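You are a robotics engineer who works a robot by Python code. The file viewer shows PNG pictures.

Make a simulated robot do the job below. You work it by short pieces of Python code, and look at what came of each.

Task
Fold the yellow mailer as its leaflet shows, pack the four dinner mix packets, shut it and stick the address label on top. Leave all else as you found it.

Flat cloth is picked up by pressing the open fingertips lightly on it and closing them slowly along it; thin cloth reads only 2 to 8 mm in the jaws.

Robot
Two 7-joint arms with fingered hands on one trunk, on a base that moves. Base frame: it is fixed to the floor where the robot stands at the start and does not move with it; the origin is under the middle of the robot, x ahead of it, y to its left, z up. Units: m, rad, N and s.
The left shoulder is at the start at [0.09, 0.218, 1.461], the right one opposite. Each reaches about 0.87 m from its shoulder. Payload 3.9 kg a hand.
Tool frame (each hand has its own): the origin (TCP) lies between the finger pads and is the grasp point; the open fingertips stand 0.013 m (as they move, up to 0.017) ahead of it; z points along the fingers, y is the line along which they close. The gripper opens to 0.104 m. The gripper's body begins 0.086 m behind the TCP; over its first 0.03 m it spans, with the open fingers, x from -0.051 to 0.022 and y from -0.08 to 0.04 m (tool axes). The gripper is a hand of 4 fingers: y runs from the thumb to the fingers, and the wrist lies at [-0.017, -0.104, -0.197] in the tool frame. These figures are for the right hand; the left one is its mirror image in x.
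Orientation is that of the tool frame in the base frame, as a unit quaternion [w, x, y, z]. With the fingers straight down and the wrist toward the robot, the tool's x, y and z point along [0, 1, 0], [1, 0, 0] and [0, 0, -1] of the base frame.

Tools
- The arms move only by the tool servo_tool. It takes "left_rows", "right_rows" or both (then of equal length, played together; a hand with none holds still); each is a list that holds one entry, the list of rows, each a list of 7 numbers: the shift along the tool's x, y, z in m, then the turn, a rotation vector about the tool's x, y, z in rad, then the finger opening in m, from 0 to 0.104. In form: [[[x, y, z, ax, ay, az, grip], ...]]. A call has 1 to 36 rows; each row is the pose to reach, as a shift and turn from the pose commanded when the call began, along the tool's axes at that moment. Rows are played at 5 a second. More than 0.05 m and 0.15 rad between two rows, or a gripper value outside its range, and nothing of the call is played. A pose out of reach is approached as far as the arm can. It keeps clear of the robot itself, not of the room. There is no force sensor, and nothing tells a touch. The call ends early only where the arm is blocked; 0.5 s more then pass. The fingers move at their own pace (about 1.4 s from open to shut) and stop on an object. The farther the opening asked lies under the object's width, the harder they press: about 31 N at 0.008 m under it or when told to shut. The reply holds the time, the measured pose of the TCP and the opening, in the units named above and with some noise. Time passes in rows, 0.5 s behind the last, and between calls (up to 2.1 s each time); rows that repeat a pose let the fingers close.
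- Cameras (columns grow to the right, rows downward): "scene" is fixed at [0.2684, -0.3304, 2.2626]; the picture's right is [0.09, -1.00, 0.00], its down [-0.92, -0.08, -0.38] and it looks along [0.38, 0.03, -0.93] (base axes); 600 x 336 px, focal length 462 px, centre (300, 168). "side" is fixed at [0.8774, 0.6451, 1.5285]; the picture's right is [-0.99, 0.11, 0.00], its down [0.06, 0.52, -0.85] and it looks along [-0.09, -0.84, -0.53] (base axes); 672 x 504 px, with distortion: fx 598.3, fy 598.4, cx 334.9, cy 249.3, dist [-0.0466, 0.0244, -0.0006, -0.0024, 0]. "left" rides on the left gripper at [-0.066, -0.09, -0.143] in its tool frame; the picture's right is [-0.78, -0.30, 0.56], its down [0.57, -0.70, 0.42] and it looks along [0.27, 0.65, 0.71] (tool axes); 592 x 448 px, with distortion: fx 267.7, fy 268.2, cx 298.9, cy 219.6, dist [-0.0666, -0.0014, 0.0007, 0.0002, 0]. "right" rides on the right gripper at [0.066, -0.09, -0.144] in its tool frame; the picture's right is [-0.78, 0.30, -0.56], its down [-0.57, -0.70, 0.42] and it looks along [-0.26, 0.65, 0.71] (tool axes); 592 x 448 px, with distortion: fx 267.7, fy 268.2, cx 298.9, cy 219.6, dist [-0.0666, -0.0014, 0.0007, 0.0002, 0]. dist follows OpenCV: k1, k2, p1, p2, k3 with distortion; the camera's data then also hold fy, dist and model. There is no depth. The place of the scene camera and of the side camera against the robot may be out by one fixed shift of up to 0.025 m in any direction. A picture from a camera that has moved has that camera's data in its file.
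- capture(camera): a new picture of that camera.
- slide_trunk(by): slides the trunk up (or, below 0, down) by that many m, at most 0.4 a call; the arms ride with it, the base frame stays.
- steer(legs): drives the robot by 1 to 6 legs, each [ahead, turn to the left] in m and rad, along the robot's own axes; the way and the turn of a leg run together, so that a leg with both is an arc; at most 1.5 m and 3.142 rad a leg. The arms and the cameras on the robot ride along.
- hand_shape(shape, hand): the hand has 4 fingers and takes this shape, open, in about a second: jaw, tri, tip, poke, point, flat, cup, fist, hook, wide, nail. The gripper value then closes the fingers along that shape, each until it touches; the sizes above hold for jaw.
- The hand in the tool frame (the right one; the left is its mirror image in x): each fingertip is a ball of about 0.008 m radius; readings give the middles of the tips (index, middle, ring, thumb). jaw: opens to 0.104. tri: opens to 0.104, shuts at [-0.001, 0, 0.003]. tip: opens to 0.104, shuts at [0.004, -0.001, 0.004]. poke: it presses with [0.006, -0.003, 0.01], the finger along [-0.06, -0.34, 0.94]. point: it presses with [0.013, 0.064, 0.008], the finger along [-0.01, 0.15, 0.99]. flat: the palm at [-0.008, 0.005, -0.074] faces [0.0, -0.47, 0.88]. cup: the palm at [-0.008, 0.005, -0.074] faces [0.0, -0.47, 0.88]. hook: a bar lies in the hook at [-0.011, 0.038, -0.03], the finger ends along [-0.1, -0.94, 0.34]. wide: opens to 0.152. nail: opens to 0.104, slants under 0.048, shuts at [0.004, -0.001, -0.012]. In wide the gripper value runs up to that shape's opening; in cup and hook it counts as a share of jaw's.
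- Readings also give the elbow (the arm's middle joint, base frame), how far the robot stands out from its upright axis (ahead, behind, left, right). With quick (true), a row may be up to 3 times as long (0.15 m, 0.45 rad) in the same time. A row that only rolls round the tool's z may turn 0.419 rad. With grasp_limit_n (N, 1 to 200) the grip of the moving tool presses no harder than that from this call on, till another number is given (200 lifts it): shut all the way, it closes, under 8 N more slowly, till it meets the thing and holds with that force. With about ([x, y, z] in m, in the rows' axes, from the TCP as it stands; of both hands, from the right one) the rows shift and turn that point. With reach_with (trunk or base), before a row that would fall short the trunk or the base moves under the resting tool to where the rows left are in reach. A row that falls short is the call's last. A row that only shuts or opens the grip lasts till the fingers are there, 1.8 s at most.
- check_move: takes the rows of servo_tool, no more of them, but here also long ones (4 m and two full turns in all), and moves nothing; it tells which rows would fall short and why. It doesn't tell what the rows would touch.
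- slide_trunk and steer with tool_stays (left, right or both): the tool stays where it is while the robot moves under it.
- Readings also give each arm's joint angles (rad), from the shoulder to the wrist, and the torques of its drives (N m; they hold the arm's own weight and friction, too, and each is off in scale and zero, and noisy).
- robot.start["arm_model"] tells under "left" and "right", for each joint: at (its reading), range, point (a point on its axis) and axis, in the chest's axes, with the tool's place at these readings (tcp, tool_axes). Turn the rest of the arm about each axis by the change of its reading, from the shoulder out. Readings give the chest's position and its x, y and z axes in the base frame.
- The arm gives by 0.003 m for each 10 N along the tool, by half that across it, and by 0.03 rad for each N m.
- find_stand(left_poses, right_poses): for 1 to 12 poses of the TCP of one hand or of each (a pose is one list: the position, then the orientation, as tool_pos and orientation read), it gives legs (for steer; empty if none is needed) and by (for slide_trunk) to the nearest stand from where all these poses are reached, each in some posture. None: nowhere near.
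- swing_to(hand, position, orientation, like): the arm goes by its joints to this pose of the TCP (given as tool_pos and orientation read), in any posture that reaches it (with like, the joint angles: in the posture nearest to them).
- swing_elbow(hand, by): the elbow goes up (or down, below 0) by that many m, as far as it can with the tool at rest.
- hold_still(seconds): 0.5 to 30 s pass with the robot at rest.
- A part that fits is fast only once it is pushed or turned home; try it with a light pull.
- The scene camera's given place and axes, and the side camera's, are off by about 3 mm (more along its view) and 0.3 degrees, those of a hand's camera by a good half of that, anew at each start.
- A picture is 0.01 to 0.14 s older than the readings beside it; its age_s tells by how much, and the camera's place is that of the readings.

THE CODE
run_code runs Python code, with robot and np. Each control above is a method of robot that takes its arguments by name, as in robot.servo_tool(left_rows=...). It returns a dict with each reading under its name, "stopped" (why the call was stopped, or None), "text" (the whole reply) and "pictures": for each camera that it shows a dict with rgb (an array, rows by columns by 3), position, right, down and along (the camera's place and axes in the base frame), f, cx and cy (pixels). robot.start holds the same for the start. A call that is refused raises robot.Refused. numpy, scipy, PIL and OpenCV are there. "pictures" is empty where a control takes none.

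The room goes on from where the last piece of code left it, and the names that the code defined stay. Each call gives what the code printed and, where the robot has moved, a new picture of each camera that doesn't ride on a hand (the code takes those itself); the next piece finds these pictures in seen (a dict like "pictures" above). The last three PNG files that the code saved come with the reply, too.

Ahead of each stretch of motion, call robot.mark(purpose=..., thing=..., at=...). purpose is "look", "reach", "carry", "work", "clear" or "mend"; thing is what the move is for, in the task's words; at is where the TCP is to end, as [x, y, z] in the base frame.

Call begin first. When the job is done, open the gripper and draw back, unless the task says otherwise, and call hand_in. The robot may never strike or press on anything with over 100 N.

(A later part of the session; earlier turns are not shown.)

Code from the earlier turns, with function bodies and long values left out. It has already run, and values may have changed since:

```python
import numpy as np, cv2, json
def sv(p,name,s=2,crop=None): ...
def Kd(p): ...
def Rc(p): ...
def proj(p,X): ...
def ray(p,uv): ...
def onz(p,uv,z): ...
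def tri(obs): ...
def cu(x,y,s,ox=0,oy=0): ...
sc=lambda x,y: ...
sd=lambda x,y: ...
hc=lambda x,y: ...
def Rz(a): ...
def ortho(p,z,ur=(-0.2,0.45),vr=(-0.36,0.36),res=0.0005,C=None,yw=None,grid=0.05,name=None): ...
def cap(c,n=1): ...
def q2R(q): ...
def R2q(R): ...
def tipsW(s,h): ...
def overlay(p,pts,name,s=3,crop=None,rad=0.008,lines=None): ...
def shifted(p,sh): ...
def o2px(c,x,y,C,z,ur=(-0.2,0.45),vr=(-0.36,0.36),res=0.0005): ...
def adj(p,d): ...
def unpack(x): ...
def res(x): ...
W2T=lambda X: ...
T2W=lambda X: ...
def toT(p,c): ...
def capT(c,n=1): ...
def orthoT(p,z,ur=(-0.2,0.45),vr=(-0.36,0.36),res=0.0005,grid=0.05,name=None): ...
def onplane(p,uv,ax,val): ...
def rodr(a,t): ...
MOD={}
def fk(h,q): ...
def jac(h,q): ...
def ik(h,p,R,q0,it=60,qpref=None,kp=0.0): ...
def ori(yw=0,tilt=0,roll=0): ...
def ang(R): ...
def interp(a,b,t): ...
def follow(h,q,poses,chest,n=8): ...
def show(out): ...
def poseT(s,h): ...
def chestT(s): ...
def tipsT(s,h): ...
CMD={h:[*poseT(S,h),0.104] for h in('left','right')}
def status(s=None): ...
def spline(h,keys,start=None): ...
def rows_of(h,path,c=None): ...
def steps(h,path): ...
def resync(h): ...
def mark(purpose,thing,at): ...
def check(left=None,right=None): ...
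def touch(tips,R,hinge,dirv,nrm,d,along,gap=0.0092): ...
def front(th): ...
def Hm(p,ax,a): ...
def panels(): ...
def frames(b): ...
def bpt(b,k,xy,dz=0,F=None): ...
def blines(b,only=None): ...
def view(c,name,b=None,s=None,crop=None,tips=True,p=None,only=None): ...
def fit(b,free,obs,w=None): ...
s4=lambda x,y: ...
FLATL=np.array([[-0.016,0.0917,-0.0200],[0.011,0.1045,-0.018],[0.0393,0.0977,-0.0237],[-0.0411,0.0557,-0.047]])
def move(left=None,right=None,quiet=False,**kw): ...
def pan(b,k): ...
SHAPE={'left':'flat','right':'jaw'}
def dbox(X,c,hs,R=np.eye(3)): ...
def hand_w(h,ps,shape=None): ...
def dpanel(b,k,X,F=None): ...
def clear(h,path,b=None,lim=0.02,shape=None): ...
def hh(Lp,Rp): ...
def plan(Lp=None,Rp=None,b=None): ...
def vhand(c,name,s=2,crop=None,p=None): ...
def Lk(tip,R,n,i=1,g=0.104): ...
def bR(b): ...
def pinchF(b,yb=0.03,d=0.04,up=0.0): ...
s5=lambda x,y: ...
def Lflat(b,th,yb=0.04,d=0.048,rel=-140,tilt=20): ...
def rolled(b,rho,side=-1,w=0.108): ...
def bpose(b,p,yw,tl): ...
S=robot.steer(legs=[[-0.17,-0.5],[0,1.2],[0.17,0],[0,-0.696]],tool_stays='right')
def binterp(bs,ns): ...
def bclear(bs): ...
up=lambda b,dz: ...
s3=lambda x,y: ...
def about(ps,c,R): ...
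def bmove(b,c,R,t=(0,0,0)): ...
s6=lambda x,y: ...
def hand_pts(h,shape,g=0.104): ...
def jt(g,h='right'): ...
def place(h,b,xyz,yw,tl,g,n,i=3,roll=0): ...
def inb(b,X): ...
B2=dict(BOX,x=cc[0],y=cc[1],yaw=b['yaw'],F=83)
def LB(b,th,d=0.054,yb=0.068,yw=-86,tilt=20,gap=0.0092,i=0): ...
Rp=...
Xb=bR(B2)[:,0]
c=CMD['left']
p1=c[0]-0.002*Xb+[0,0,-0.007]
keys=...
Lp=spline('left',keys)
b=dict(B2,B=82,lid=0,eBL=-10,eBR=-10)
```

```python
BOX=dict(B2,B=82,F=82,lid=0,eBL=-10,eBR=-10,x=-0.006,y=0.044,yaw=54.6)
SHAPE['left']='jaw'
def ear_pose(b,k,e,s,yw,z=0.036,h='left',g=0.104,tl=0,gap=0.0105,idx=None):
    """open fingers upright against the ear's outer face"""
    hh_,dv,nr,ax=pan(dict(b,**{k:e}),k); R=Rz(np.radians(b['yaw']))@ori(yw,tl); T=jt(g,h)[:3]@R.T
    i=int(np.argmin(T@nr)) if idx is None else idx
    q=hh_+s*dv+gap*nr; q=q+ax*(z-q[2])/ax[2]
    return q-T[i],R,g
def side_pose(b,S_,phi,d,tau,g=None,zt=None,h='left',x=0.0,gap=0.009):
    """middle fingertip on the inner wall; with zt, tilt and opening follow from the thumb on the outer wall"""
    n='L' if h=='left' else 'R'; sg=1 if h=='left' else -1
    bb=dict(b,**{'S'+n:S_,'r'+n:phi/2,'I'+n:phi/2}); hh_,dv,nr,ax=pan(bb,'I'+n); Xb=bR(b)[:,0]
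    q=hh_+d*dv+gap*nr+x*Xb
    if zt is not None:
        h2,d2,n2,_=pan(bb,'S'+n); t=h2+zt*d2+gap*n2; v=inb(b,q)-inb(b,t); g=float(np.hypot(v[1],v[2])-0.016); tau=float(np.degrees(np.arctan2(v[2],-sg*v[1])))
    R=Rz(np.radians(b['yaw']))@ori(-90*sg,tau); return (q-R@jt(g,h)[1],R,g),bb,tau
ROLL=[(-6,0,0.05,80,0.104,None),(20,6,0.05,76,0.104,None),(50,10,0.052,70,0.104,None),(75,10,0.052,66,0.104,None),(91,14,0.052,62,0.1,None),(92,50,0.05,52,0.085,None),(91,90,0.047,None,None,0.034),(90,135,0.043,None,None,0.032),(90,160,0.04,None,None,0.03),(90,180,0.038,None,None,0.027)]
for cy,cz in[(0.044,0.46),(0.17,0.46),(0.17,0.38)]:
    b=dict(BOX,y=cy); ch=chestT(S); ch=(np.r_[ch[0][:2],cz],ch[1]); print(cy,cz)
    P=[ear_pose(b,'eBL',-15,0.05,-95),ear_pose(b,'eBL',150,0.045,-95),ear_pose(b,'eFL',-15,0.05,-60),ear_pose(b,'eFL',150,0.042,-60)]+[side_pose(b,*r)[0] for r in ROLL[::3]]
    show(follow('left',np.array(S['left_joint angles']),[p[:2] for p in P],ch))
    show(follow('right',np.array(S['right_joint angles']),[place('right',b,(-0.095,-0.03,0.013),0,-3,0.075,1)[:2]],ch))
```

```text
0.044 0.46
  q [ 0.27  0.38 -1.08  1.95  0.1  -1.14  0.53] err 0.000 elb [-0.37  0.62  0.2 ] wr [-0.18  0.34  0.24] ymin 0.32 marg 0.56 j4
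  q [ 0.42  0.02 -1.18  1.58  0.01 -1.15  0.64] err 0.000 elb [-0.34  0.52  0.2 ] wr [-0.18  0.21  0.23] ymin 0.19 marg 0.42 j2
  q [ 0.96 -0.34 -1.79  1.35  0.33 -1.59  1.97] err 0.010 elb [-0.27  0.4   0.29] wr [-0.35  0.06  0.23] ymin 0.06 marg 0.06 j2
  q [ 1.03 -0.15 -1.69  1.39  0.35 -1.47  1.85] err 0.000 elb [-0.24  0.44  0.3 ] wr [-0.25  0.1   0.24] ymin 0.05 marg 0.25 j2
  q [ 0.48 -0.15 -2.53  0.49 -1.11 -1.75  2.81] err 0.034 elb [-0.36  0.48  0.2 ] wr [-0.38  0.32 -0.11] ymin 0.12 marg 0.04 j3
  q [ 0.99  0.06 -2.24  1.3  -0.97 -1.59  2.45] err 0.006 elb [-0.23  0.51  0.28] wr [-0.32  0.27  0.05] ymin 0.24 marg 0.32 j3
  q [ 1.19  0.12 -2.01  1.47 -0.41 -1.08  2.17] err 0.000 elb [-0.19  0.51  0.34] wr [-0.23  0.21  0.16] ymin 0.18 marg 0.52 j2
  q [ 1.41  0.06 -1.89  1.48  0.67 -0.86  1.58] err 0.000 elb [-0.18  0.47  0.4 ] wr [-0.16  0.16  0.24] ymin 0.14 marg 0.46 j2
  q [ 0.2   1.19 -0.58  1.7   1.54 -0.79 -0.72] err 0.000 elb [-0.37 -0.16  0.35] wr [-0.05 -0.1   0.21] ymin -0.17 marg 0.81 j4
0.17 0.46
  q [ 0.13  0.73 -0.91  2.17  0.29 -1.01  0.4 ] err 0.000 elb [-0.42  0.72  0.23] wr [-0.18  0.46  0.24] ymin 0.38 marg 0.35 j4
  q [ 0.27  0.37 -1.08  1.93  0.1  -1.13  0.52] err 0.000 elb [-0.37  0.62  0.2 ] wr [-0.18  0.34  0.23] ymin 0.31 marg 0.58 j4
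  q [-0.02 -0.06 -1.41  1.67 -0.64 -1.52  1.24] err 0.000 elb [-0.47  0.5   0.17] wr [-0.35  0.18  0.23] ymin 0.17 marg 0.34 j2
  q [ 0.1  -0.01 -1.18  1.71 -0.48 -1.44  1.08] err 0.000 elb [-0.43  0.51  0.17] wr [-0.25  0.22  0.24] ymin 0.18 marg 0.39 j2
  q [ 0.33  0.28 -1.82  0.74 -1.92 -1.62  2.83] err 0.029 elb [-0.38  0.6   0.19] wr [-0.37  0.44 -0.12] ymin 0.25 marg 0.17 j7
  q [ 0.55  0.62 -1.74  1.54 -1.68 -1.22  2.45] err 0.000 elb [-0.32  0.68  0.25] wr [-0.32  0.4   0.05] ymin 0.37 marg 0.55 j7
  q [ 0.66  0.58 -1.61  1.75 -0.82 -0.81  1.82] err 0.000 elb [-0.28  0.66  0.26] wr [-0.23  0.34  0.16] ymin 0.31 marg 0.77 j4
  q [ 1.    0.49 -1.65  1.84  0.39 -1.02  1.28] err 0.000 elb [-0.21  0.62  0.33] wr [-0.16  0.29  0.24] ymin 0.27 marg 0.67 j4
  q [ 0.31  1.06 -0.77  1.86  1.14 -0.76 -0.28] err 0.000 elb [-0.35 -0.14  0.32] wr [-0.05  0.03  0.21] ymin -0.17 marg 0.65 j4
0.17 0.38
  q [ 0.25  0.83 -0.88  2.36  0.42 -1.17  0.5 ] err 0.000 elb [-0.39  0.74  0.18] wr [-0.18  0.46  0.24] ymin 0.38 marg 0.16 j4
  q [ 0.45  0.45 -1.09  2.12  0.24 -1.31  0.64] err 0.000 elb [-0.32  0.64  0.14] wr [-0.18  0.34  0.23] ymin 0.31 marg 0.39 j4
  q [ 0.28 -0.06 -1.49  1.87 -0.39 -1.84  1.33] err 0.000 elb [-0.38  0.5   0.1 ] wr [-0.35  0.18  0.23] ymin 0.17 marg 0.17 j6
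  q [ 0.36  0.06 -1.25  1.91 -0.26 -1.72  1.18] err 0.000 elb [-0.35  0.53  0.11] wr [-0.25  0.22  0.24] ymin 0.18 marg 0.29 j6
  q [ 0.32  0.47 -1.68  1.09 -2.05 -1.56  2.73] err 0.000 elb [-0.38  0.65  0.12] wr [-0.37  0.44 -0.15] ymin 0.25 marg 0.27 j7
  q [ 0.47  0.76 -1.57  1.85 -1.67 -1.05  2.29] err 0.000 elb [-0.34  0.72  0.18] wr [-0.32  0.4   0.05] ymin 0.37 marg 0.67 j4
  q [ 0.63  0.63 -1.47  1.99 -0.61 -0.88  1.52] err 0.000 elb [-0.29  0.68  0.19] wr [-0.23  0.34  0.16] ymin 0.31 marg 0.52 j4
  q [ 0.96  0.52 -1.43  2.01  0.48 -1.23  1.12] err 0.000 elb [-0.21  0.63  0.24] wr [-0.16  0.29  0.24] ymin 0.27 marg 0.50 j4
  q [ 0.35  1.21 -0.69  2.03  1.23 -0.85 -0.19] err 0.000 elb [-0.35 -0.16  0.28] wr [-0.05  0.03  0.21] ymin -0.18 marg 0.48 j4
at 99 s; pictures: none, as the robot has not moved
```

```python
ROLL=[(-6,0,0.05,74,0.104,None),(20,6,0.05,72,0.104,None),(50,10,0.052,68,0.104,None),(75,10,0.052,65,0.104,None),(91,14,0.052,62,0.1,None),(92,50,0.05,52,0.085,None),(91,90,0.047,None,None,0.034),(90,135,0.043,None,None,0.032),(90,160,0.04,None,None,0.03),(90,180,0.038,None,None,0.027)]
for cx,cy,ps,cz in[(-0.035,0.15,28,0.46),(-0.035,0.15,28,0.40),(-0.025,0.15,35,0.40)]:
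    b=dict(BOX,x=cx,y=cy,yaw=ps); ch=chestT(S); ch=(np.r_[ch[0][:2],cz],ch[1]); print(cx,cy,ps,cz)
    P=[ear_pose(b,'eBL',-15,0.05,-95),ear_pose(b,'eBL',150,0.045,-95),ear_pose(b,'eFL',-15,0.05,-60),ear_pose(b,'eFL',150,0.042,-60)]
    P2=[side_pose(b,*r,x=-0.008 if r[0]<60 else 0)[0] for r in ROLL]
    o=follow('left',np.array(S['left_joint angles']),[p[:2] for p in P+P2],ch); show(o[:4]+o[4::2]+o[-1:]); clear('left',P2,None,0.03)
    show(follow('right',np.array(S['right_joint angles']),[place('right',b,(-0.095,-0.03,0.013),0,-3,0.075,1)[:2]],ch)); bclear([b])
```

```text
-0.035 0.15 28 0.46
  q [ 0.53  0.81 -0.97  1.9   1.02 -0.87 -0.23] err 0.000 elb [-0.32  0.73  0.29] wr [-0.06  0.49  0.24] ymin 0.38 marg 0.62 j4
  q [ 0.51  0.56 -1.1   1.92  0.67 -0.95  0.05] err 0.000 elb [-0.31  0.67  0.24] wr [-0.11  0.38  0.23] ymin 0.35 marg 0.60 j4
  q [-0.04  0.38 -1.35  2.11 -0.41 -1.27  0.8 ] err 0.000 elb [-0.48  0.62  0.18] wr [-0.34  0.31  0.23] ymin 0.29 marg 0.40 j4
  q [ 0.16  0.29 -1.15  1.96 -0.14 -1.24  0.69] err 0.000 elb [-0.41  0.6   0.18] wr [-0.23  0.31  0.24] ymin 0.29 marg 0.55 j4
  q [ 0.04  0.17 -0.74  0.57 -0.28  1.53  0.3 ] err 0.000 elb [-0.43  0.57  0.17] wr [-0.25  0.56 -0.12] ymin 0.33 marg 0.48 j6
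  q [-0.24  0.4  -0.66  1.44 -0.46  0.97  0.57] err 0.000 elb [-0.52  0.63  0.19] wr [-0.24  0.53  0.02] ymin 0.48 marg 0.80 j2
  q [-0.12  0.34 -0.74  1.53 -0.55  0.67  0.69] err 0.000 elb [-0.49  0.62  0.18] wr [-0.2   0.47  0.07] ymin 0.42 marg 0.74 j2
  q [ 0.41  0.64 -1.23  1.69 -0.65 -0.03  1.28] err 0.000 elb [-0.34  0.69  0.24] wr [-0.16  0.4   0.16] ymin 0.36 marg 0.82 j4
  q [ 1.46  0.54 -2.08  1.81  0.29 -0.39  1.41] err 0.000 elb [-0.17  0.6   0.44] wr [-0.12  0.33  0.23] ymin 0.30 marg 0.48 j3
  q [ 1.54  0.49 -2.14  1.81  0.41 -0.38  1.4 ] err 0.000 elb [-0.16  0.58  0.46] wr [-0.12  0.32  0.24] ymin 0.30 marg 0.42 j3
  left near: table 11mm(rtip@0)
  q [-0.11  0.91 -0.53  2.08  0.51 -0.87  0.31] err 0.000 elb [-0.44 -0.12  0.27] wr [-0.14  0.04  0.21] ymin -0.18 marg 0.44 j4
  box near {'table': (0.002, 0), 'board': (0.022, 0)}
-0.035 0.15 28 0.4
  q [ 0.58  0.88 -0.91  2.02  1.08 -0.96 -0.16] err 0.000 elb [-0.31  0.74  0.25] wr [-0.06  0.49  0.24] ymin 0.38 marg 0.49 j4
  q [ 0.6   0.62 -1.07  2.05  0.74 -1.05  0.14] err 0.000 elb [-0.29  0.68  0.21] wr [-0.11  0.38  0.23] ymin 0.35 marg 0.46 j4
  q [ 0.18  0.41 -1.43  2.27 -0.29 -1.49  0.91] err 0.000 elb [-0.41  0.63  0.13] wr [-0.34  0.31  0.23] ymin 0.29 marg 0.24 j4
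  q [ 0.33  0.35 -1.19  2.12 -0.01 -1.4   0.79] err 0.000 elb [-0.36  0.62  0.14] wr [-0.23  0.31  0.24] ymin 0.29 marg 0.40 j4
  q [-0.16  0.3  -0.63  1.06 -0.41  1.31  0.44] err 0.000 elb [-0.5   0.61  0.12] wr [-0.25  0.56 -0.12] ymin 0.33 marg 0.70 j2
  q [-0.31  0.44 -0.61  1.68 -0.56  0.86  0.71] err 0.000 elb [-0.54  0.65  0.14] wr [-0.24  0.53  0.02] ymin 0.48 marg 0.84 j4
  q [-0.14  0.4  -0.72  1.73 -0.66  0.56  0.86] err 0.000 elb [-0.49  0.64  0.13] wr [-0.2   0.47  0.07] ymin 0.42 marg 0.78 j4
  q [ 0.63  0.78 -1.36  1.86 -0.64 -0.16  1.49] err 0.000 elb [-0.3   0.71  0.23] wr [-0.16  0.4   0.16] ymin 0.36 marg 0.65 j4
  q [ 1.66  0.59 -2.12  1.95  0.37 -0.37  1.48] err 0.000 elb [-0.16  0.6   0.45] wr [-0.12  0.33  0.23] ymin 0.30 marg 0.44 j3
  q [ 1.75  0.54 -2.18  1.94  0.49 -0.35  1.47] err 0.000 elb [-0.16  0.58  0.47] wr [-0.12  0.32  0.24] ymin 0.30 marg 0.38 j3
  left near: table 11mm(rtip@0)
  q [-0.07  1.07 -0.49  2.23  0.61 -0.94  0.41] err 0.000 elb [-0.43 -0.15  0.25] wr [-0.14  0.04  0.21] ymin -0.18 marg 0.28 j4
  box near {'table': (0.002, 0), 'board': (0.022, 0)}
-0.025 0.15 35 0.4
  q [ 0.5   0.88 -0.9   2.11  0.9  -0.97  0.04] err 0.000 elb [-0.33  0.74  0.24] wr [-0.09  0.48  0.24] ymin 0.38 marg 0.40 j4
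  q [ 0.55  0.58 -1.08  2.06  0.59 -1.09  0.28] err 0.000 elb [-0.3   0.67  0.19] wr [-0.13  0.36  0.23] ymin 0.34 marg 0.45 j4
  q [ 0.2   0.27 -1.47  2.16 -0.35 -1.58  1.03] err 0.000 elb [-0.41  0.59  0.12] wr [-0.35  0.27  0.23] ymin 0.26 marg 0.35 j4
  q [ 0.33  0.27 -1.22  2.05 -0.11 -1.48  0.9 ] err 0.000 elb [-0.36  0.59  0.13] wr [-0.24  0.28  0.24] ymin 0.26 marg 0.46 j4
  q [-0.34  0.03 -0.31  1.08 -0.77  1.35  0.49] err 0.000 elb [-0.54  0.54  0.12] wr [-0.29  0.53 -0.12] ymin 0.30 marg 0.43 j2
  q [-0.53  0.08 -0.39  1.67 -0.98  0.98  0.83] err 0.000 elb [-0.59  0.54  0.14] wr [-0.28  0.5   0.02] ymin 0.46 marg 0.48 j2
  q [-0.37  0.05 -0.5   1.71 -1.16  0.7   1.03] err 0.000 elb [-0.55  0.54  0.12] wr [-0.22  0.44  0.07] ymin 0.40 marg 0.45 j2
  q [-0.    0.26 -0.57  1.83 -2.21  0.58  2.39] err 0.000 elb [-0.45  0.6   0.12] wr [-0.18  0.39  0.16] ymin 0.34 marg 0.61 j7
  q [ 0.26  0.08 -0.53  1.78 -2.72  1.34  2.82] err 0.000 elb [-0.37  0.55  0.13] wr [-0.14  0.32  0.23] ymin 0.29 marg 0.14 j5
  q [ 0.29  0.07 -0.54  1.76 -2.74  1.41  2.84] err 0.000 elb [-0.36  0.55  0.13] wr [-0.13  0.31  0.24] ymin 0.29 marg 0.12 j5
  left near: table 18mm(ttip@4)
  q [ 0.05  1.17 -0.57  2.17  0.78 -0.84  0.29] err 0.000 elb [-0.4  -0.16  0.27] wr [-0.12  0.03  0.21] ymin -0.19 marg 0.34 j4
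  box near {'table': (0.002, 0), 'board': (0.042, 0)}
at 99 s; pictures: none, as the robot has not moved
```

```python
ROLL=[(-8,0,0.05,66,0.104,None),(20,6,0.05,66,0.104,None),(50,10,0.052,66,0.104,None),(75,10,0.052,64,0.104,None),(91,14,0.052,62,0.1,None),(92,50,0.05,52,0.085,None),(91,90,0.047,None,None,0.034),(90,135,0.043,None,None,0.032),(90,160,0.04,None,None,0.03),(90,180,0.038,None,None,0.027)]
for cx,cy,ps,cz in[(-0.065,0.14,15,0.46),(-0.07,0.14,10,0.46)]:
    b=dict(BOX,x=cx,y=cy,yaw=ps); ch=chestT(S); ch=(np.r_[ch[0][:2],cz],ch[1]); print(cx,cy,ps,cz)
    P=[ear_pose(b,'eBL',-15,0.05,-95),ear_pose(b,'eBL',150,0.045,-95),ear_pose(b,'eFL',-15,0.05,-70),ear_pose(b,'eFL',150,0.042,-60)]
    P2=[side_pose(b,*r,x=-0.022)[0] for r in ROLL]
    pre=[(P2[0][0]+[-0.03,0,0.17],Rz(np.radians(ps))@ori(-95,10)),(P2[0][0]+[-0.03,0.03,0.05],Rz(np.radians(ps))@ori(-95,50))]
    o=follow('left',np.array(S['left_joint angles']),[p[:2] for p in P+pre+P2],ch); show(o[:6]+o[6::2]+o[-1:]); clear('left',P2,None,0.03)
    show(follow('right',np.array(S['right_joint angles']),[place('right',b,(-0.095,-0.03,0.013),0,-3,0.075,1)[:2]],ch)); bclear([b])
```

```text
-0.065 0.14 15 0.46
  q [ 0.67  0.73 -0.99  1.72  1.29 -0.93 -0.57] err 0.000 elb [-0.28  0.7   0.3 ] wr [-0.01  0.48  0.24] ymin 0.38 marg 0.79 j4
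  q [ 0.61  0.59 -1.13  1.88  0.92 -0.93 -0.22] err 0.000 elb [-0.29  0.67  0.26] wr [-0.09  0.38  0.23] ymin 0.35 marg 0.63 j4
  q [ 0.03  0.66 -1.26  2.3  -0.03 -1.06  0.41] err 0.000 elb [-0.45  0.7   0.21] wr [-0.3   0.39  0.23] ymin 0.35 marg 0.22 j4
  q [ 0.2   0.41 -1.14  2.04  0.06 -1.15  0.49] err 0.000 elb [-0.4   0.63  0.19] wr [-0.22  0.34  0.24] ymin 0.31 marg 0.47 j4
  q [ 0.32  1.18 -1.01  2.44  1.03 -0.65 -0.29] err 0.000 elb [-0.39  0.8   0.34] wr [-0.2   0.51  0.27] ymin 0.34 marg 0.08 j4
  q [-0.05  0.76 -0.6   1.58  2.44 -1.01 -2.05] err 0.000 elb [-0.46  0.73  0.24] wr [-0.21  0.62  0.02] ymin 0.49 marg 0.42 j5
  q [ 0.12  0.37 -0.49  0.87  2.51 -1.43 -2.35] err 0.000 elb [-0.41  0.63  0.19] wr [-0.2   0.59 -0.09] ymin 0.54 marg 0.35 j5
  q [-0.04  0.59 -0.54  1.57  2.57 -1.03 -2.11] err 0.000 elb [-0.46  0.69  0.21] wr [-0.19  0.56  0.03] ymin 0.50 marg 0.29 j5
  q [ 0.08  0.56 -0.68  1.71  2.47 -0.74 -1.99] err 0.000 elb [-0.43  0.68  0.21] wr [-0.17  0.48  0.07] ymin 0.43 marg 0.40 j5
  q [ 0.96  0.78 -1.55  1.93  2.43  0.1  -1.39] err 0.000 elb [-0.23  0.7   0.35] wr [-0.15  0.41  0.16] ymin 0.36 marg 0.43 j5
  q [ 2.    0.11 -2.3   1.81  2.82  0.28 -0.62] err 0.000 elb [-0.18  0.44  0.56] wr [-0.13  0.33  0.23] ymin 0.30 marg 0.04 j5
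  q [ 2.05  0.04 -2.33  1.79  2.83  0.23 -0.54] err 0.000 elb [-0.19  0.42  0.56] wr [-0.13  0.32  0.24] ymin 0.29 marg 0.03 j5
  left near: table 4mm(rtip@0)
  q [-0.34  0.64 -0.4   2.17  0.22 -1.01  0.37] err 0.000 elb [-0.52 -0.07  0.23] wr [-0.19  0.06  0.21] ymin -0.18 marg 0.34 j4
  box near {'table': (0.002, 0), 'board': (0.014, 0)}
-0.07 0.14 10 0.46
  q [ 0.73  0.67 -0.99  1.61  1.39 -0.98 -0.72] err 0.000 elb [-0.26  0.69  0.3 ] wr [0.01 0.47 0.24] ymin 0.38 marg 0.90 j4
  q [ 0.66  0.59 -1.13  1.84  1.04 -0.93 -0.35] err 0.000 elb [-0.27  0.67  0.27] wr [-0.08  0.38  0.23] ymin 0.35 marg 0.67 j4
  q [ 0.07  0.73 -1.23  2.32  0.11 -1.01  0.31] err 0.000 elb [-0.44  0.72  0.23] wr [-0.29  0.41  0.23] ymin 0.35 marg 0.19 j4
  q [ 0.24  0.46 -1.13  2.06  0.17 -1.11  0.41] err 0.000 elb [-0.38  0.65  0.2 ] wr [-0.21  0.35  0.24] ymin 0.32 marg 0.45 j4
  q [ 0.4   1.18 -0.99  2.37  1.27 -0.68 -0.5 ] err 0.000 elb [-0.37  0.8   0.35] wr [-0.17  0.52  0.27] ymin 0.35 marg 0.14 j4
  q [ 0.04  0.74 -0.61  1.49  2.42 -1.12 -2.02] err 0.000 elb [-0.44  0.73  0.24] wr [-0.18  0.63  0.02] ymin 0.50 marg 0.45 j5
  q [ 0.27  0.33 -0.49  0.67  2.47 -1.55 -2.34] err 0.000 elb [-0.36  0.62  0.2 ] wr [-0.17  0.6  -0.09] ymin 0.55 marg 0.39 j5
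  q [ 0.05  0.59 -0.55  1.48  2.56 -1.13 -2.06] err 0.000 elb [-0.43  0.69  0.21] wr [-0.16  0.57  0.03] ymin 0.51 marg 0.31 j5
  q [ 0.14  0.55 -0.68  1.65  2.46 -0.84 -1.94] err 0.000 elb [-0.41  0.68  0.21] wr [-0.15  0.49  0.07] ymin 0.43 marg 0.40 j5
  q [ 0.9   0.78 -1.48  1.91  2.18 -0.04 -1.21] err 0.000 elb [-0.24  0.7   0.34] wr [-0.14  0.42  0.16] ymin 0.37 marg 0.60 j4
  q [ 1.93  0.2  -2.25  1.79  2.83  0.18 -0.8 ] err 0.000 elb [-0.17  0.47  0.55] wr [-0.12  0.33  0.23] ymin 0.30 marg 0.04 j5
  q [ 1.99  0.12 -2.29  1.77  2.83  0.15 -0.72] err 0.000 elb [-0.18  0.45  0.56] wr [-0.12  0.33  0.24] ymin 0.30 marg 0.03 j5
  left near: table -10mm(rtip@0)
  q [ 1.19  1.44 -2.1   2.19  2.73  0.6  -0.93] err 0.081 elb [-0.29 -0.15  0.48] wr [-0.24  0.    0.17] ymin -0.19 marg 0.14 j5
  box near {'table': (0.002, 0), 'board': (0.015, 0)}
at 99 s; pictures: none, as the robot has not moved
```

```python
def swivel(h,q,amt,ch,n=20):
    """self-motion; amt in rad of null-space travel, + raises the elbow"""
    p0,R0_,_,_=fk(h,q); q=np.array(q,float); prev=None
    for i in range(n):
        p,R,P,J=jac(h,q); v=np.linalg.svd(J)[2][-1]
        if prev is None:
            dz=(fk(h,q+1e-3*v)[2][3]-P[3]); sg=np.sign(dz[2]+0.3*abs(0)*dz[1]); v=v*sg
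        else: v=v*np.sign(v@prev)
        prev=v; q=q+v*amt/n; q,_=ik(h,p0,R0_,q,10)
    return q
for cx,cy,ps in[(-0.065,0.14,15),(-0.04,0.15,25)]:
    b=dict(BOX,x=cx,y=cy,yaw=ps); ch=chestT(S)
    P2=[side_pose(b,*r,x=-0.022)[0] for r in ROLL]
    q,_=ik('left',ch[1].T@(P2[4][0]-ch[0]),ch[1].T@P2[4][1],np.array([0.08,0.56,-0.68,1.71,2.47,-0.74,-1.99]))
    for amt in(0,-0.4,-0.8):
        q1=swivel('left',q,amt,ch); print(ps,amt)
        o=follow('left',q1,[p[:2] for p in P2[4:]],ch); show(o[:1]+o[2:3]+o[-1:])
```

```text
15 0
  q [ 0.08  0.55 -0.68  1.7   2.47 -0.74 -1.99] err 0.000 elb [-0.43  0.68  0.21] wr [-0.17  0.48  0.07] ymin 0.43 marg 0.39 j5
  q [ 0.95  0.77 -1.54  1.92  2.43  0.1  -1.4 ] err 0.000 elb [-0.23  0.7   0.35] wr [-0.15  0.41  0.16] ymin 0.36 marg 0.43 j5
  q [ 2.05  0.04 -2.33  1.79  2.83  0.24 -0.55] err 0.000 elb [-0.19  0.42  0.57] wr [-0.13  0.32  0.24] ymin 0.29 marg 0.03 j5
15 -0.4
  q [-0.04  0.42 -0.54  1.73  2.2  -0.84 -1.84] err 0.000 elb [-0.46  0.65  0.19] wr [-0.17  0.48  0.07] ymin 0.43 marg 0.66 j5
  q [ 0.33  0.62 -1.07  1.95  1.09 -0.34 -0.55] err 0.000 elb [-0.36  0.69  0.23] wr [-0.15  0.41  0.16] ymin 0.36 marg 0.56 j4
  q [ 0.49  0.39 -1.11  1.86  0.64 -1.12 -0.06] err 0.000 elb [-0.31  0.62  0.23] wr [-0.13  0.32  0.24] ymin 0.29 marg 0.65 j4
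15 -0.8
  q [-0.15  0.24 -0.4   1.75  1.95 -0.98 -1.73] err 0.000 elb [-0.49  0.6   0.18] wr [-0.17  0.48  0.07] ymin 0.43 marg 0.64 j2
  q [ 0.03  0.33 -0.73  1.94  1.09 -0.72 -0.87] err 0.000 elb [-0.44  0.62  0.18] wr [-0.15  0.41  0.16] ymin 0.36 marg 0.57 j4
  q [ 0.26  0.17 -0.9   1.83  0.49 -1.29 -0.31] err 0.000 elb [-0.37  0.57  0.19] wr [-0.13  0.32  0.24] ymin 0.29 marg 0.58 j2
25 0
  q [-0.03  0.51 -0.65  1.78  2.47 -0.59 -2.08] err 0.000 elb [-0.46  0.67  0.2 ] wr [-0.2   0.46  0.07] ymin 0.42 marg 0.39 j5
  q [ 0.88  0.76 -1.47  1.92  2.73  0.24 -1.69] err 0.000 elb [-0.24  0.7   0.34] wr [-0.17  0.4   0.16] ymin 0.35 marg 0.13 j5
  q [ 2.16 -0.12 -2.41  1.79  2.83  0.35 -0.21] err 0.000 elb [-0.22  0.38  0.57] wr [-0.14  0.32  0.24] ymin 0.29 marg 0.03 j5
25 -0.4
  q [-0.14  0.38 -0.53  1.81  2.19 -0.68 -1.91] err 0.000 elb [-0.49  0.64  0.19] wr [-0.2   0.46  0.07] ymin 0.42 marg 0.67 j5
  q [ 1.    0.75 -1.61  1.95  2.52  0.34 -1.4 ] err 0.000 elb [-0.23  0.69  0.36] wr [-0.17  0.4   0.16] ymin 0.35 marg 0.34 j5
  q [ 2.16 -0.12 -2.41  1.79  2.83  0.35 -0.21] err 0.000 elb [-0.22  0.38  0.57] wr [-0.14  0.32  0.24] ymin 0.29 marg 0.03 j5
25 -0.8
  q [-0.25  0.21 -0.41  1.83  1.93 -0.82 -1.79] err 0.000 elb [-0.52  0.59  0.18] wr [-0.2   0.46  0.07] ymin 0.42 marg 0.61 j2
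  q [-0.09  0.21 -0.72  1.95  0.82 -0.67 -0.76] err 0.000 elb [-0.48  0.58  0.17] wr [-0.17  0.4   0.16] ymin 0.35 marg 0.56 j4
  q [ 0.12  0.01 -0.81  1.79  0.26 -1.32 -0.3 ] err 0.000 elb [-0.41  0.52  0.18] wr [-0.14  0.32  0.24] ymin 0.29 marg 0.41 j2
at 99 s; pictures: none, as the robot has not moved
```

```python
print(BOX)
print(ROLL)
status()
```

```text
sv (p, name, s=2, crop=None)
cap (c, n=1)
least_squares (fun, x0, jac='2-point', bounds=(-inf, inf), method='trf', ftol=1e-08, xtol=1e-08, gtol=1e-08, x_scale=None, loss='linear', f_scale=1.0, diff_step=None, tr_solver=None, tr_options=None, jac_sparsity=None, max_nfev=None, verbose=0, args=(), kwargs=None, callback=None, workers=None)
Kd (p)
Rc (p)
proj (p, X)
ray (p, uv)
onz (p, uv, z)
tri (obs)
cu (x, y, s, ox=0, oy=0)
sc (x, y)
sd (x, y)
hc (x, y)
Rz (a)
ortho (p, z, ur=(-0.2, 0.45), vr=(-0.36, 0.36), res=0.0005, C=None, yw=None, grid=0.05, name=None)
q2R (q)
R2q (R)
tipsW (s, h)
overlay (p, pts, name, s=3, crop=None, rad=0.008, lines=None)
shifted (p, sh)
o2px (c, x, y, C, z, ur=(-0.2, 0.45), vr=(-0.36, 0.36), res=0.0005)
adj (p, d)
unpack (x)
res (x)
W2T (X)
T2W (X)
toT (p, c)
capT (c, n=1)
orthoT (p, z, ur=(-0.2, 0.45), vr=(-0.36, 0.36), res=0.0005, grid=0.05, name=None)
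onplane (p, uv, ax, val)
rodr (a, t)
fk (h, q)
jac (h, q)
ik (h, p, R, q0, it=60, qpref=None, kp=0.0)
ori (yw=0, tilt=0, roll=0)
ang (R)
interp (a, b, t)
follow (h, q, poses, chest, n=8)
show (out)
poseT (s, h)
chestT (s)
tipsT (s, h)
status (s=None)
spline (h, keys, start=None)
rows_of (h, path, c=None)
steps (h, path)
move (left=None, right=None, quiet=False, **kw)
resync (h)
mark (purpose, thing, at)
check (left=None, right=None)
touch (tips, R, hinge, dirv, nrm, d, along, gap=0.0092)
front (th)
Hm (p, ax, a)
panels ()
frames (b)
bpt (b, k, xy, dz=0, F=None)
blines (b, only=None)
view (c, name, b=None, s=None, crop=None, tips=True, p=None, only=None)
fit (b, free, obs, w=None)
s4 (x, y)
_move (left=None, right=None, quiet=False, **kw)
pan (b, k)
hand_pts (h, shape, g=0.104)
dbox (X, c, hs, R=array([[1., 0., 0.],
       [0., 1., 0.],
       [0., 0., 1.]]))
hand_w (h, ps, shape=None)
dpanel (b, k, X, F=None)
clear (h, path, b=None, lim=0.02, shape=None)
hh (Lp, Rp)
plan (Lp=None, Rp=None, b=None)
vhand (c, name, s=2, crop=None, p=None)
Lk (tip, R, n, i=1, g=0.104)
bR (b)
pinchF (b, yb=0.03, d=0.04, up=0.0)
s5 (x, y)
Lflat (b, th, yb=0.04, d=0.048, rel=-140, tilt=20)
rolled (b, rho, side=-1, w=0.108)
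bpose (b, p, yw, tl)
binterp (bs, ns)
bclear (bs)
up (b, dz)
s3 (x, y)
about (ps, c, R)
bmove (b, c, R, t=(0, 0, 0))
s6 (x, y)
_hp (h, shape, g=0.104)
jt (g, h='right')
place (h, b, xyz, yw, tl, g, n, i=3, roll=0)
inb (b, X)
LB (b, th, d=0.054, yb=0.068, yw=-86, tilt=20, gap=0.0092, i=0)
side_pose (b, S_, phi, d, tau, g=None, zt=None, h='left', x=0.0, gap=0.009)
swivel (h, q, amt, ch, n=20)
{'x': -0.006, 'y': 0.044, 'z': 0.0015, 'yaw': 54.6, 'pitch': 0, 'roll': 0, 'F': 82, 'B': 82, 'lid': 0, 'tuck': 0, 'eFL': -9, 'eBL': -10, 'SL': 0, 'rL': 0, 'IL': 0, 'wL': 0, 'eFR': -10, 'eBR': -10, 'SR': 0, 'rR': 0, 'IR': 0, 'wR': 0}
[(-8, 0, 0.05, 66, 0.104, None), (20, 6, 0.05, 66, 0.104, None), (50, 10, 0.052, 66, 0.104, None), (75, 10, 0.052, 64, 0.104, None), (91, 14, 0.052, 62, 0.1, None), (92, 50, 0.05, 52, 0.085, None), (91, 90, 0.047, None, None, 0.034), (90, 135, 0.043, None, None, 0.032), (90, 160, 0.04, None, None, 0.03), (90, 180, 0.038, None, None, 0.027)]
t 99.2 stopped None chest [-0.528  0.317  0.462]
left flat [-0.0083  0.2658  0.0063] [-86.3  11.6   0.2] w 0.0 dev [ 1.2 -0.9 -0.9] [ 0.4 -0.1 -0.3] elb [-0.26  0.63  0.27] q [0.688, 0.447, -1.004, 1.436, 1.429, -0.806, -0.864]
   tips [[-0.0182, 0.1771, 0.0466], [0.0088, 0.1693, 0.0425], [0.0366, 0.1784, 0.0492], [-0.0466, 0.218, 0.0634]]
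right jaw [-0.0784  0.0079  0.0215] [53.8 28.  -0. ] w 0.0078 dev [-0.5  0.2 -0.1] [-0.   0.  -0.2] elb [-0.49 -0.14  0.3 ] q [-0.318, 0.974, -0.049, 1.744, 2.131, -0.794, -1.485]
   tips [[-0.0774, 0.0228, 0.0237], [-0.0624, 0.0119, 0.0229], [-0.0471, -0.002, 0.0273], [-0.0841, 0.0004, 0.013]]
at 99 s; pictures: none, as the robot has not moved
```

```python
view('scene','o1.png',BOX,2.5); view('side','o2.png',BOX,2); view('left','o3.png',BOX,2)
```

```text
at 99 s; pictures: o1.png, o2.png, o3.png
```

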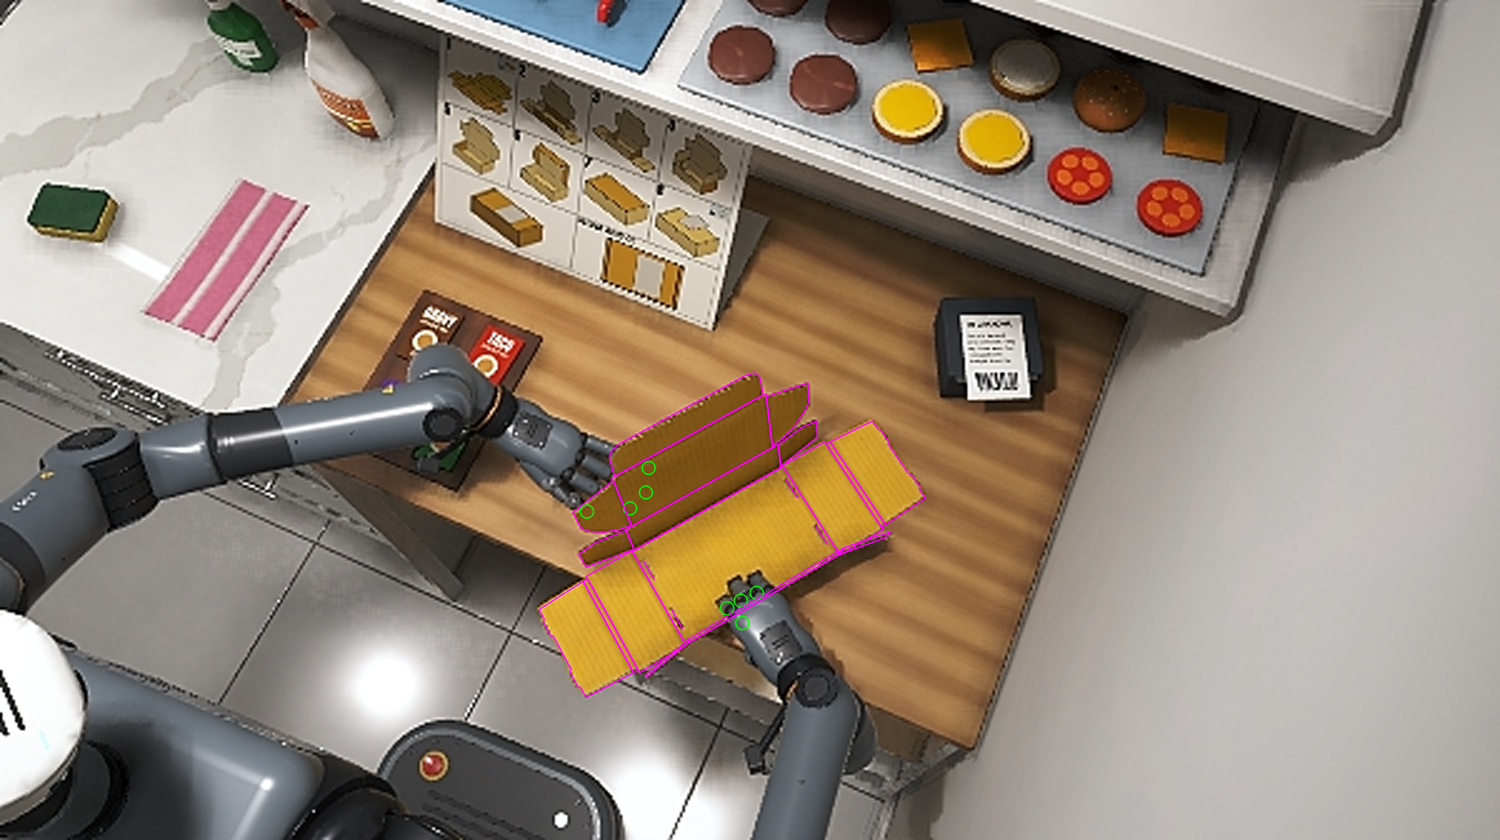

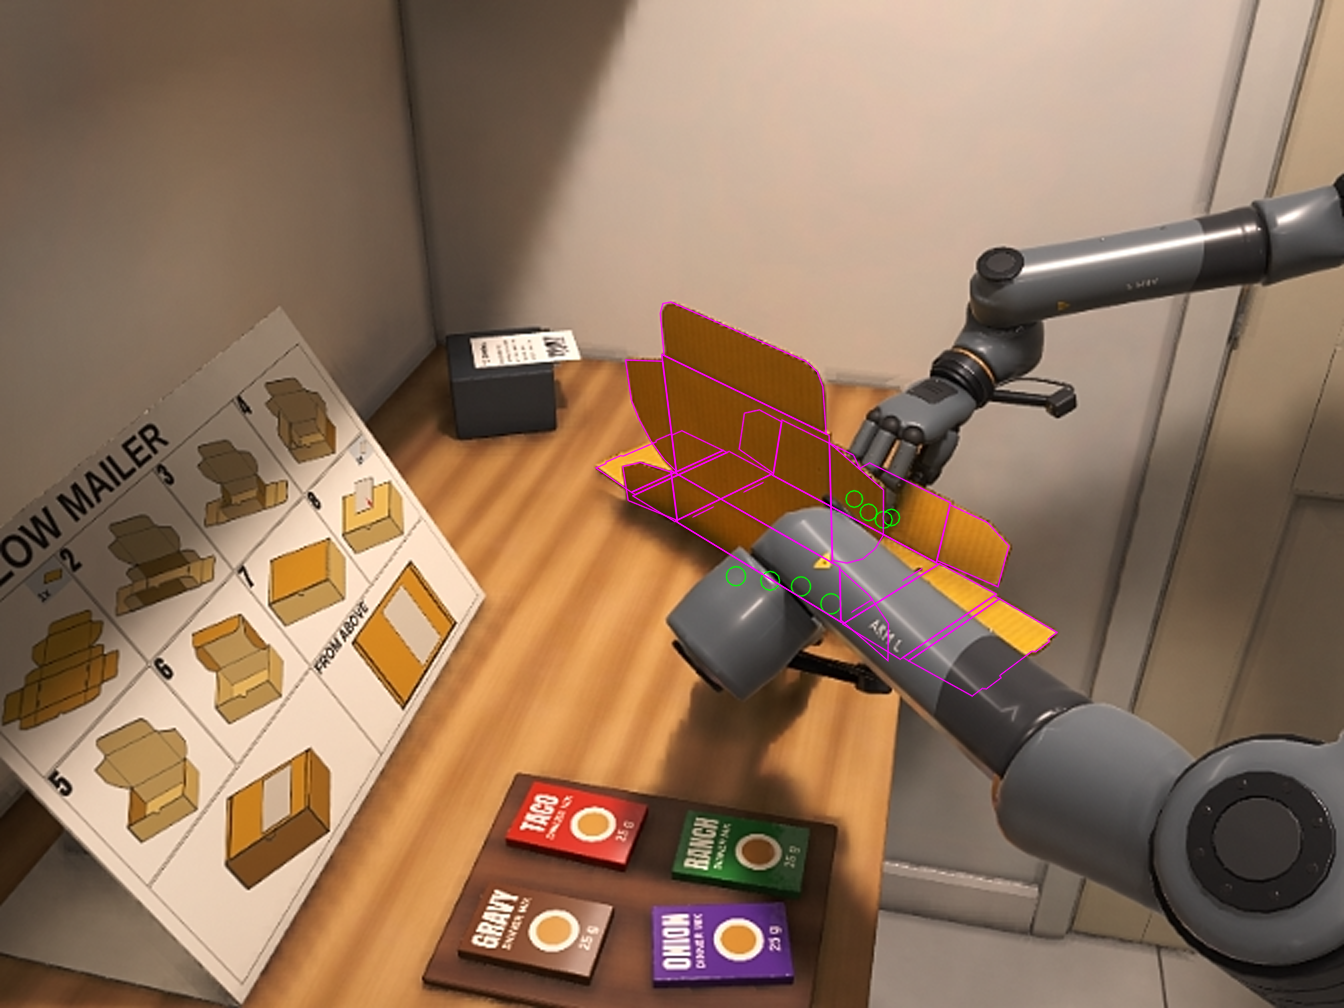

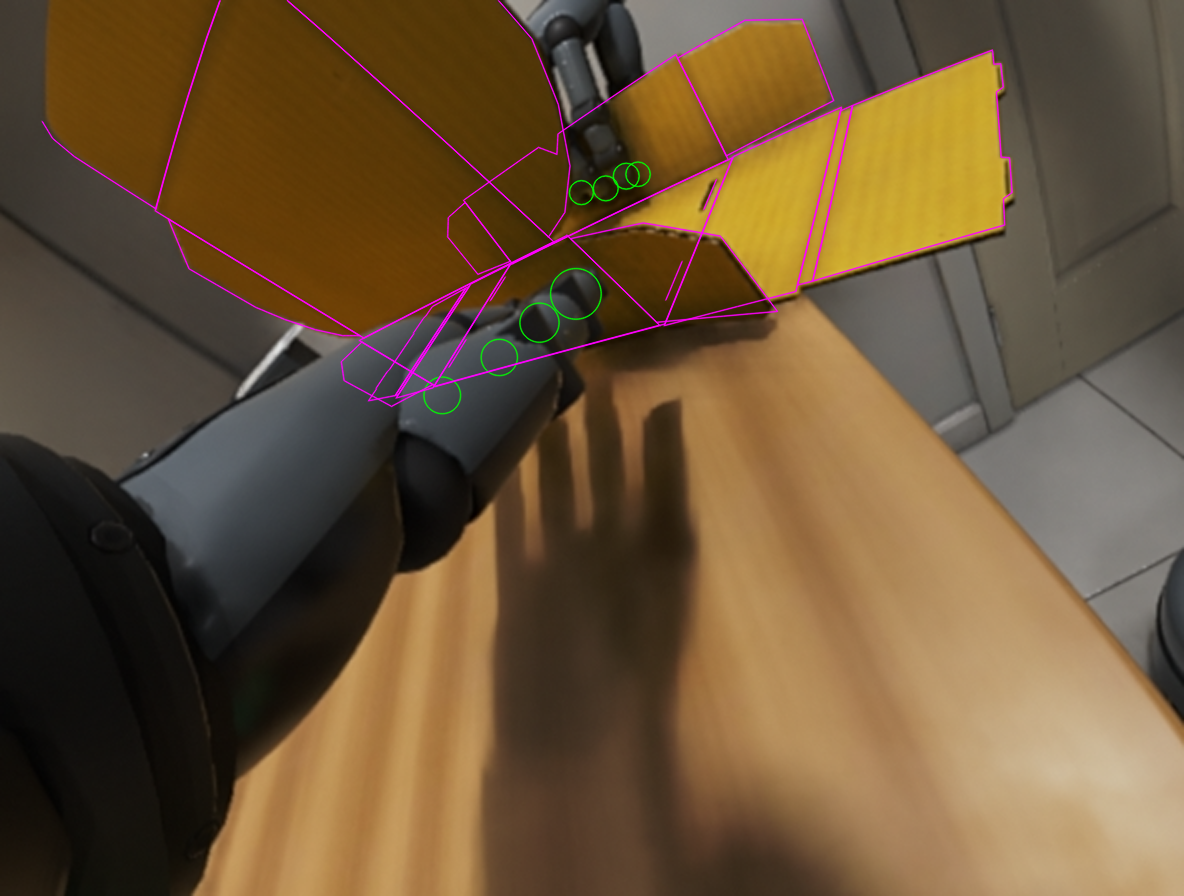

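```python
def qof(h): return np.array(S[h+'_joint angles'])
ch=chestT(S)
def seqL(b):
    b0=dict(b)
    P=[]
    for e in (-10,30,60,90,120,150): P.append(ear_pose(b0,'eBL',e,0.047,-95))
    b0['eBL']=85
    for e in (-10,30,60,90,120,150): P.append(ear_pose(b0,'eFL',e,0.042,-70 if e<100 else -60))
    b0['eFL']=85
    Q=[side_pose(b0,*r,x=-0.022)[0] for r in ROLL]
    return P,Q
for (x,y,yw) in [(-0.006,0.044,54.6),(-0.02,0.08,40),(-0.045,0.12,27),(-0.065,0.14,15)]:
    b=dict(BOX,x=x,y=y,yaw=yw); P,Q=seqL(b)
    print('=====',x,y,yw)
    o=follow('left',qof('left'),P+Q,ch,4)
    show([o[i] for i in (0,5,6,11,12,14,16,18,21)])
print(MOD['left']['rg'])
```

```text
===== -0.006 0.044 54.6
  q [ 0.27  0.37 -1.09  1.94  0.09 -1.14  0.53] err 0.000 elb [-0.37  0.62  0.2 ] wr [-0.18  0.33  0.24] ymin 0.31 marg 0.57 j4
  q [ 0.41  0.01 -1.18  1.56  0.01 -1.14  0.64] err 0.000 elb [-0.34  0.51  0.2 ] wr [-0.18  0.21  0.23] ymin 0.19 marg 0.41 j2
  q [ 0.19 -0.35 -1.47  1.27 -0.47 -1.42  1.26] err 0.000 elb [-0.42  0.42  0.21] wr [-0.34  0.08  0.23] ymin 0.07 marg 0.05 j2
  q [ 0.3  -0.35 -1.26  1.21 -0.44 -1.41  1.27] err 0.000 elb [-0.38  0.42  0.21] wr [-0.25  0.1   0.24] ymin 0.09 marg 0.05 j2
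  q [ 0.29 -0.02 -1.87  0.59 -1.77 -1.42  2.71] err 0.000 elb [-0.39  0.51  0.18] wr [-0.4   0.31 -0.09] ymin 0.14 marg 0.29 j7
  q [ 0.45  0.23 -1.78  1.25 -1.65 -1.26  2.34] err 0.000 elb [-0.34  0.58  0.2 ] wr [-0.37  0.28  0.03] ymin 0.25 marg 0.63 j2
  q [ 0.55  0.15 -1.66  1.23 -1.5  -1.08  2.26] err 0.000 elb [-0.31  0.55  0.21] wr [-0.3   0.24  0.07] ymin 0.20 marg 0.55 j2
  q [ 0.54  0.08 -1.48  1.36 -0.81 -0.81  1.6 ] err 0.000 elb [-0.31  0.53  0.21] wr [-0.25  0.2   0.16] ymin 0.17 marg 0.48 j2
  q [ 0.7  -0.09 -1.34  1.35  0.19 -1.18  0.94] err 0.000 elb [-0.28  0.47  0.24] wr [-0.17  0.14  0.24] ymin 0.13 marg 0.31 j2
===== -0.02 0.08 40
  q [ 0.44  0.61 -1.05  1.95  0.53 -0.96  0.23] err 0.000 elb [-0.33  0.68  0.24] wr [-0.12  0.4   0.24] ymin 0.37 marg 0.56 j4
  q [ 0.5   0.28 -1.17  1.75  0.33 -1.04  0.38] err 0.000 elb [-0.31  0.59  0.22] wr [-0.14  0.28  0.23] ymin 0.26 marg 0.68 j2
  q [ 0.15  0.05 -1.45  1.78 -0.38 -1.36  0.98] err 0.000 elb [-0.42  0.53  0.18] wr [-0.33  0.2   0.23] ymin 0.18 marg 0.46 j2
  q [ 0.27 -0.03 -1.26  1.62 -0.3  -1.35  1.  ] err 0.000 elb [-0.38  0.51  0.19] wr [-0.24  0.19  0.24] ymin 0.18 marg 0.38 j2
  q [ 0.42  0.33 -1.79  0.86 -2.06 -1.32  2.94] err 0.000 elb [-0.35  0.61  0.2 ] wr [-0.34  0.43 -0.09] ymin 0.24 marg 0.07 j7
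  q [ 0.56  0.57 -1.73  1.44 -1.92 -1.09  2.67] err 0.000 elb [-0.31  0.67  0.24] wr [-0.31  0.4   0.03] ymin 0.36 marg 0.33 j7
  q [ 0.64  0.46 -1.64  1.43 -1.77 -0.88  2.59] err 0.000 elb [-0.29  0.64  0.25] wr [-0.26  0.34  0.07] ymin 0.30 marg 0.42 j7
  q [ 0.66  0.4  -1.54  1.57 -0.83 -0.54  1.72] err 0.000 elb [-0.28  0.62  0.25] wr [-0.22  0.29  0.16] ymin 0.25 marg 0.80 j2
  q [ 1.2   0.26 -1.76  1.66  0.55 -0.84  1.19] err 0.000 elb [-0.18  0.54  0.36] wr [-0.16  0.22  0.24] ymin 0.19 marg 0.66 j2
===== -0.045 0.12 27
  q [ 0.56  0.75 -1.02  1.89  0.95 -0.87 -0.17] err 0.000 elb [-0.31  0.71  0.28] wr [-0.07  0.46  0.24] ymin 0.38 marg 0.62 j4
  q [ 0.53  0.48 -1.14  1.87  0.62 -0.96  0.08] err 0.000 elb [-0.3   0.64  0.24] wr [-0.12  0.34  0.23] ymin 0.31 marg 0.64 j4
  q [ 0.07  0.39 -1.37  2.11 -0.25 -1.21  0.68] err 0.000 elb [-0.44  0.63  0.19] wr [-0.32  0.31  0.23] ymin 0.28 marg 0.41 j4
  q [ 0.21  0.24 -1.21  1.91 -0.15 -1.25  0.74] err 0.000 elb [-0.39  0.59  0.18] wr [-0.24  0.28  0.24] ymin 0.26 marg 0.61 j4
  q [-0.13  0.21 -0.66  0.88 -0.48  1.27  0.37] err 0.000 elb [-0.49  0.59  0.18] wr [-0.27  0.54 -0.09] ymin 0.33 marg 0.62 j2
  q [-0.3   0.33 -0.65  1.48 -0.61  0.92  0.61] err 0.000 elb [-0.54  0.61  0.19] wr [-0.26  0.5   0.03] ymin 0.45 marg 0.73 j2
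  q [-0.19  0.24 -0.74  1.52 -0.7   0.67  0.71] err 0.000 elb [-0.51  0.59  0.18] wr [-0.22  0.43  0.07] ymin 0.38 marg 0.64 j2
  q [ 0.45  0.57 -1.31  1.67 -0.8  -0.11  1.43] err 0.000 elb [-0.33  0.67  0.24] wr [-0.19  0.37  0.16] ymin 0.32 marg 0.84 j4
  q [ 1.55  0.38 -2.13  1.79  0.42 -0.44  1.47] err 0.000 elb [-0.16  0.55  0.46] wr [-0.15  0.28  0.24] ymin 0.26 marg 0.43 j3
===== -0.065 0.14 15
  q [ 0.67  0.73 -1.    1.73  1.28 -0.92 -0.56] err 0.000 elb [-0.28  0.7   0.3 ] wr [-0.02  0.47  0.24] ymin 0.39 marg 0.78 j4
  q [ 0.6   0.58 -1.12  1.87  0.92 -0.93 -0.22] err 0.000 elb [-0.29  0.67  0.26] wr [-0.09  0.38  0.23] ymin 0.34 marg 0.64 j4
  q [ 0.06  0.64 -1.26  2.27 -0.01 -1.06  0.41] err 0.000 elb [-0.45  0.69  0.21] wr [-0.3   0.38  0.23] ymin 0.35 marg 0.24 j4
  q [ 0.23  0.43 -1.17  2.04  0.07 -1.14  0.52] err 0.000 elb [-0.39  0.64  0.2 ] wr [-0.22  0.34  0.24] ymin 0.31 marg 0.47 j4
  q [ 0.28  0.47 -1.4   0.76  0.22  1.41  0.27] err 0.000 elb [-0.38  0.65  0.2 ] wr [-0.2   0.59 -0.09] ymin 0.39 marg 0.60 j6
  q [ 0.22  0.79 -1.25  1.5   0.16  0.98  0.32] err 0.000 elb [-0.4   0.73  0.25] wr [-0.19  0.56  0.03] ymin 0.50 marg 1.01 j4
  q [ 0.28  0.69 -1.24  1.62  0.15  0.69  0.34] err 0.000 elb [-0.38  0.71  0.24] wr [-0.17  0.48  0.07] ymin 0.43 marg 0.89 j4
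  q [ 0.56  0.72 -1.41  1.81  0.12  0.02  0.57] err 0.000 elb [-0.31  0.7   0.27] wr [-0.15  0.41  0.16] ymin 0.36 marg 0.70 j4
  q [ 1.31  0.57 -1.9   1.89  0.71 -0.5   0.71] err 0.000 elb [-0.18  0.62  0.41] wr [-0.13  0.32  0.24] ymin 0.29 marg 0.63 j4
[[-1.15192  2.96706]
 [-0.40143  2.56563]
 [-2.56563  2.56563]
 [ 0.03491  2.51327]
 [-2.86234  2.86234]
 [-2.00713  2.00713]
 [-3.00197  3.00197]]
at 99 s; pictures: none, as the robot has not moved
```

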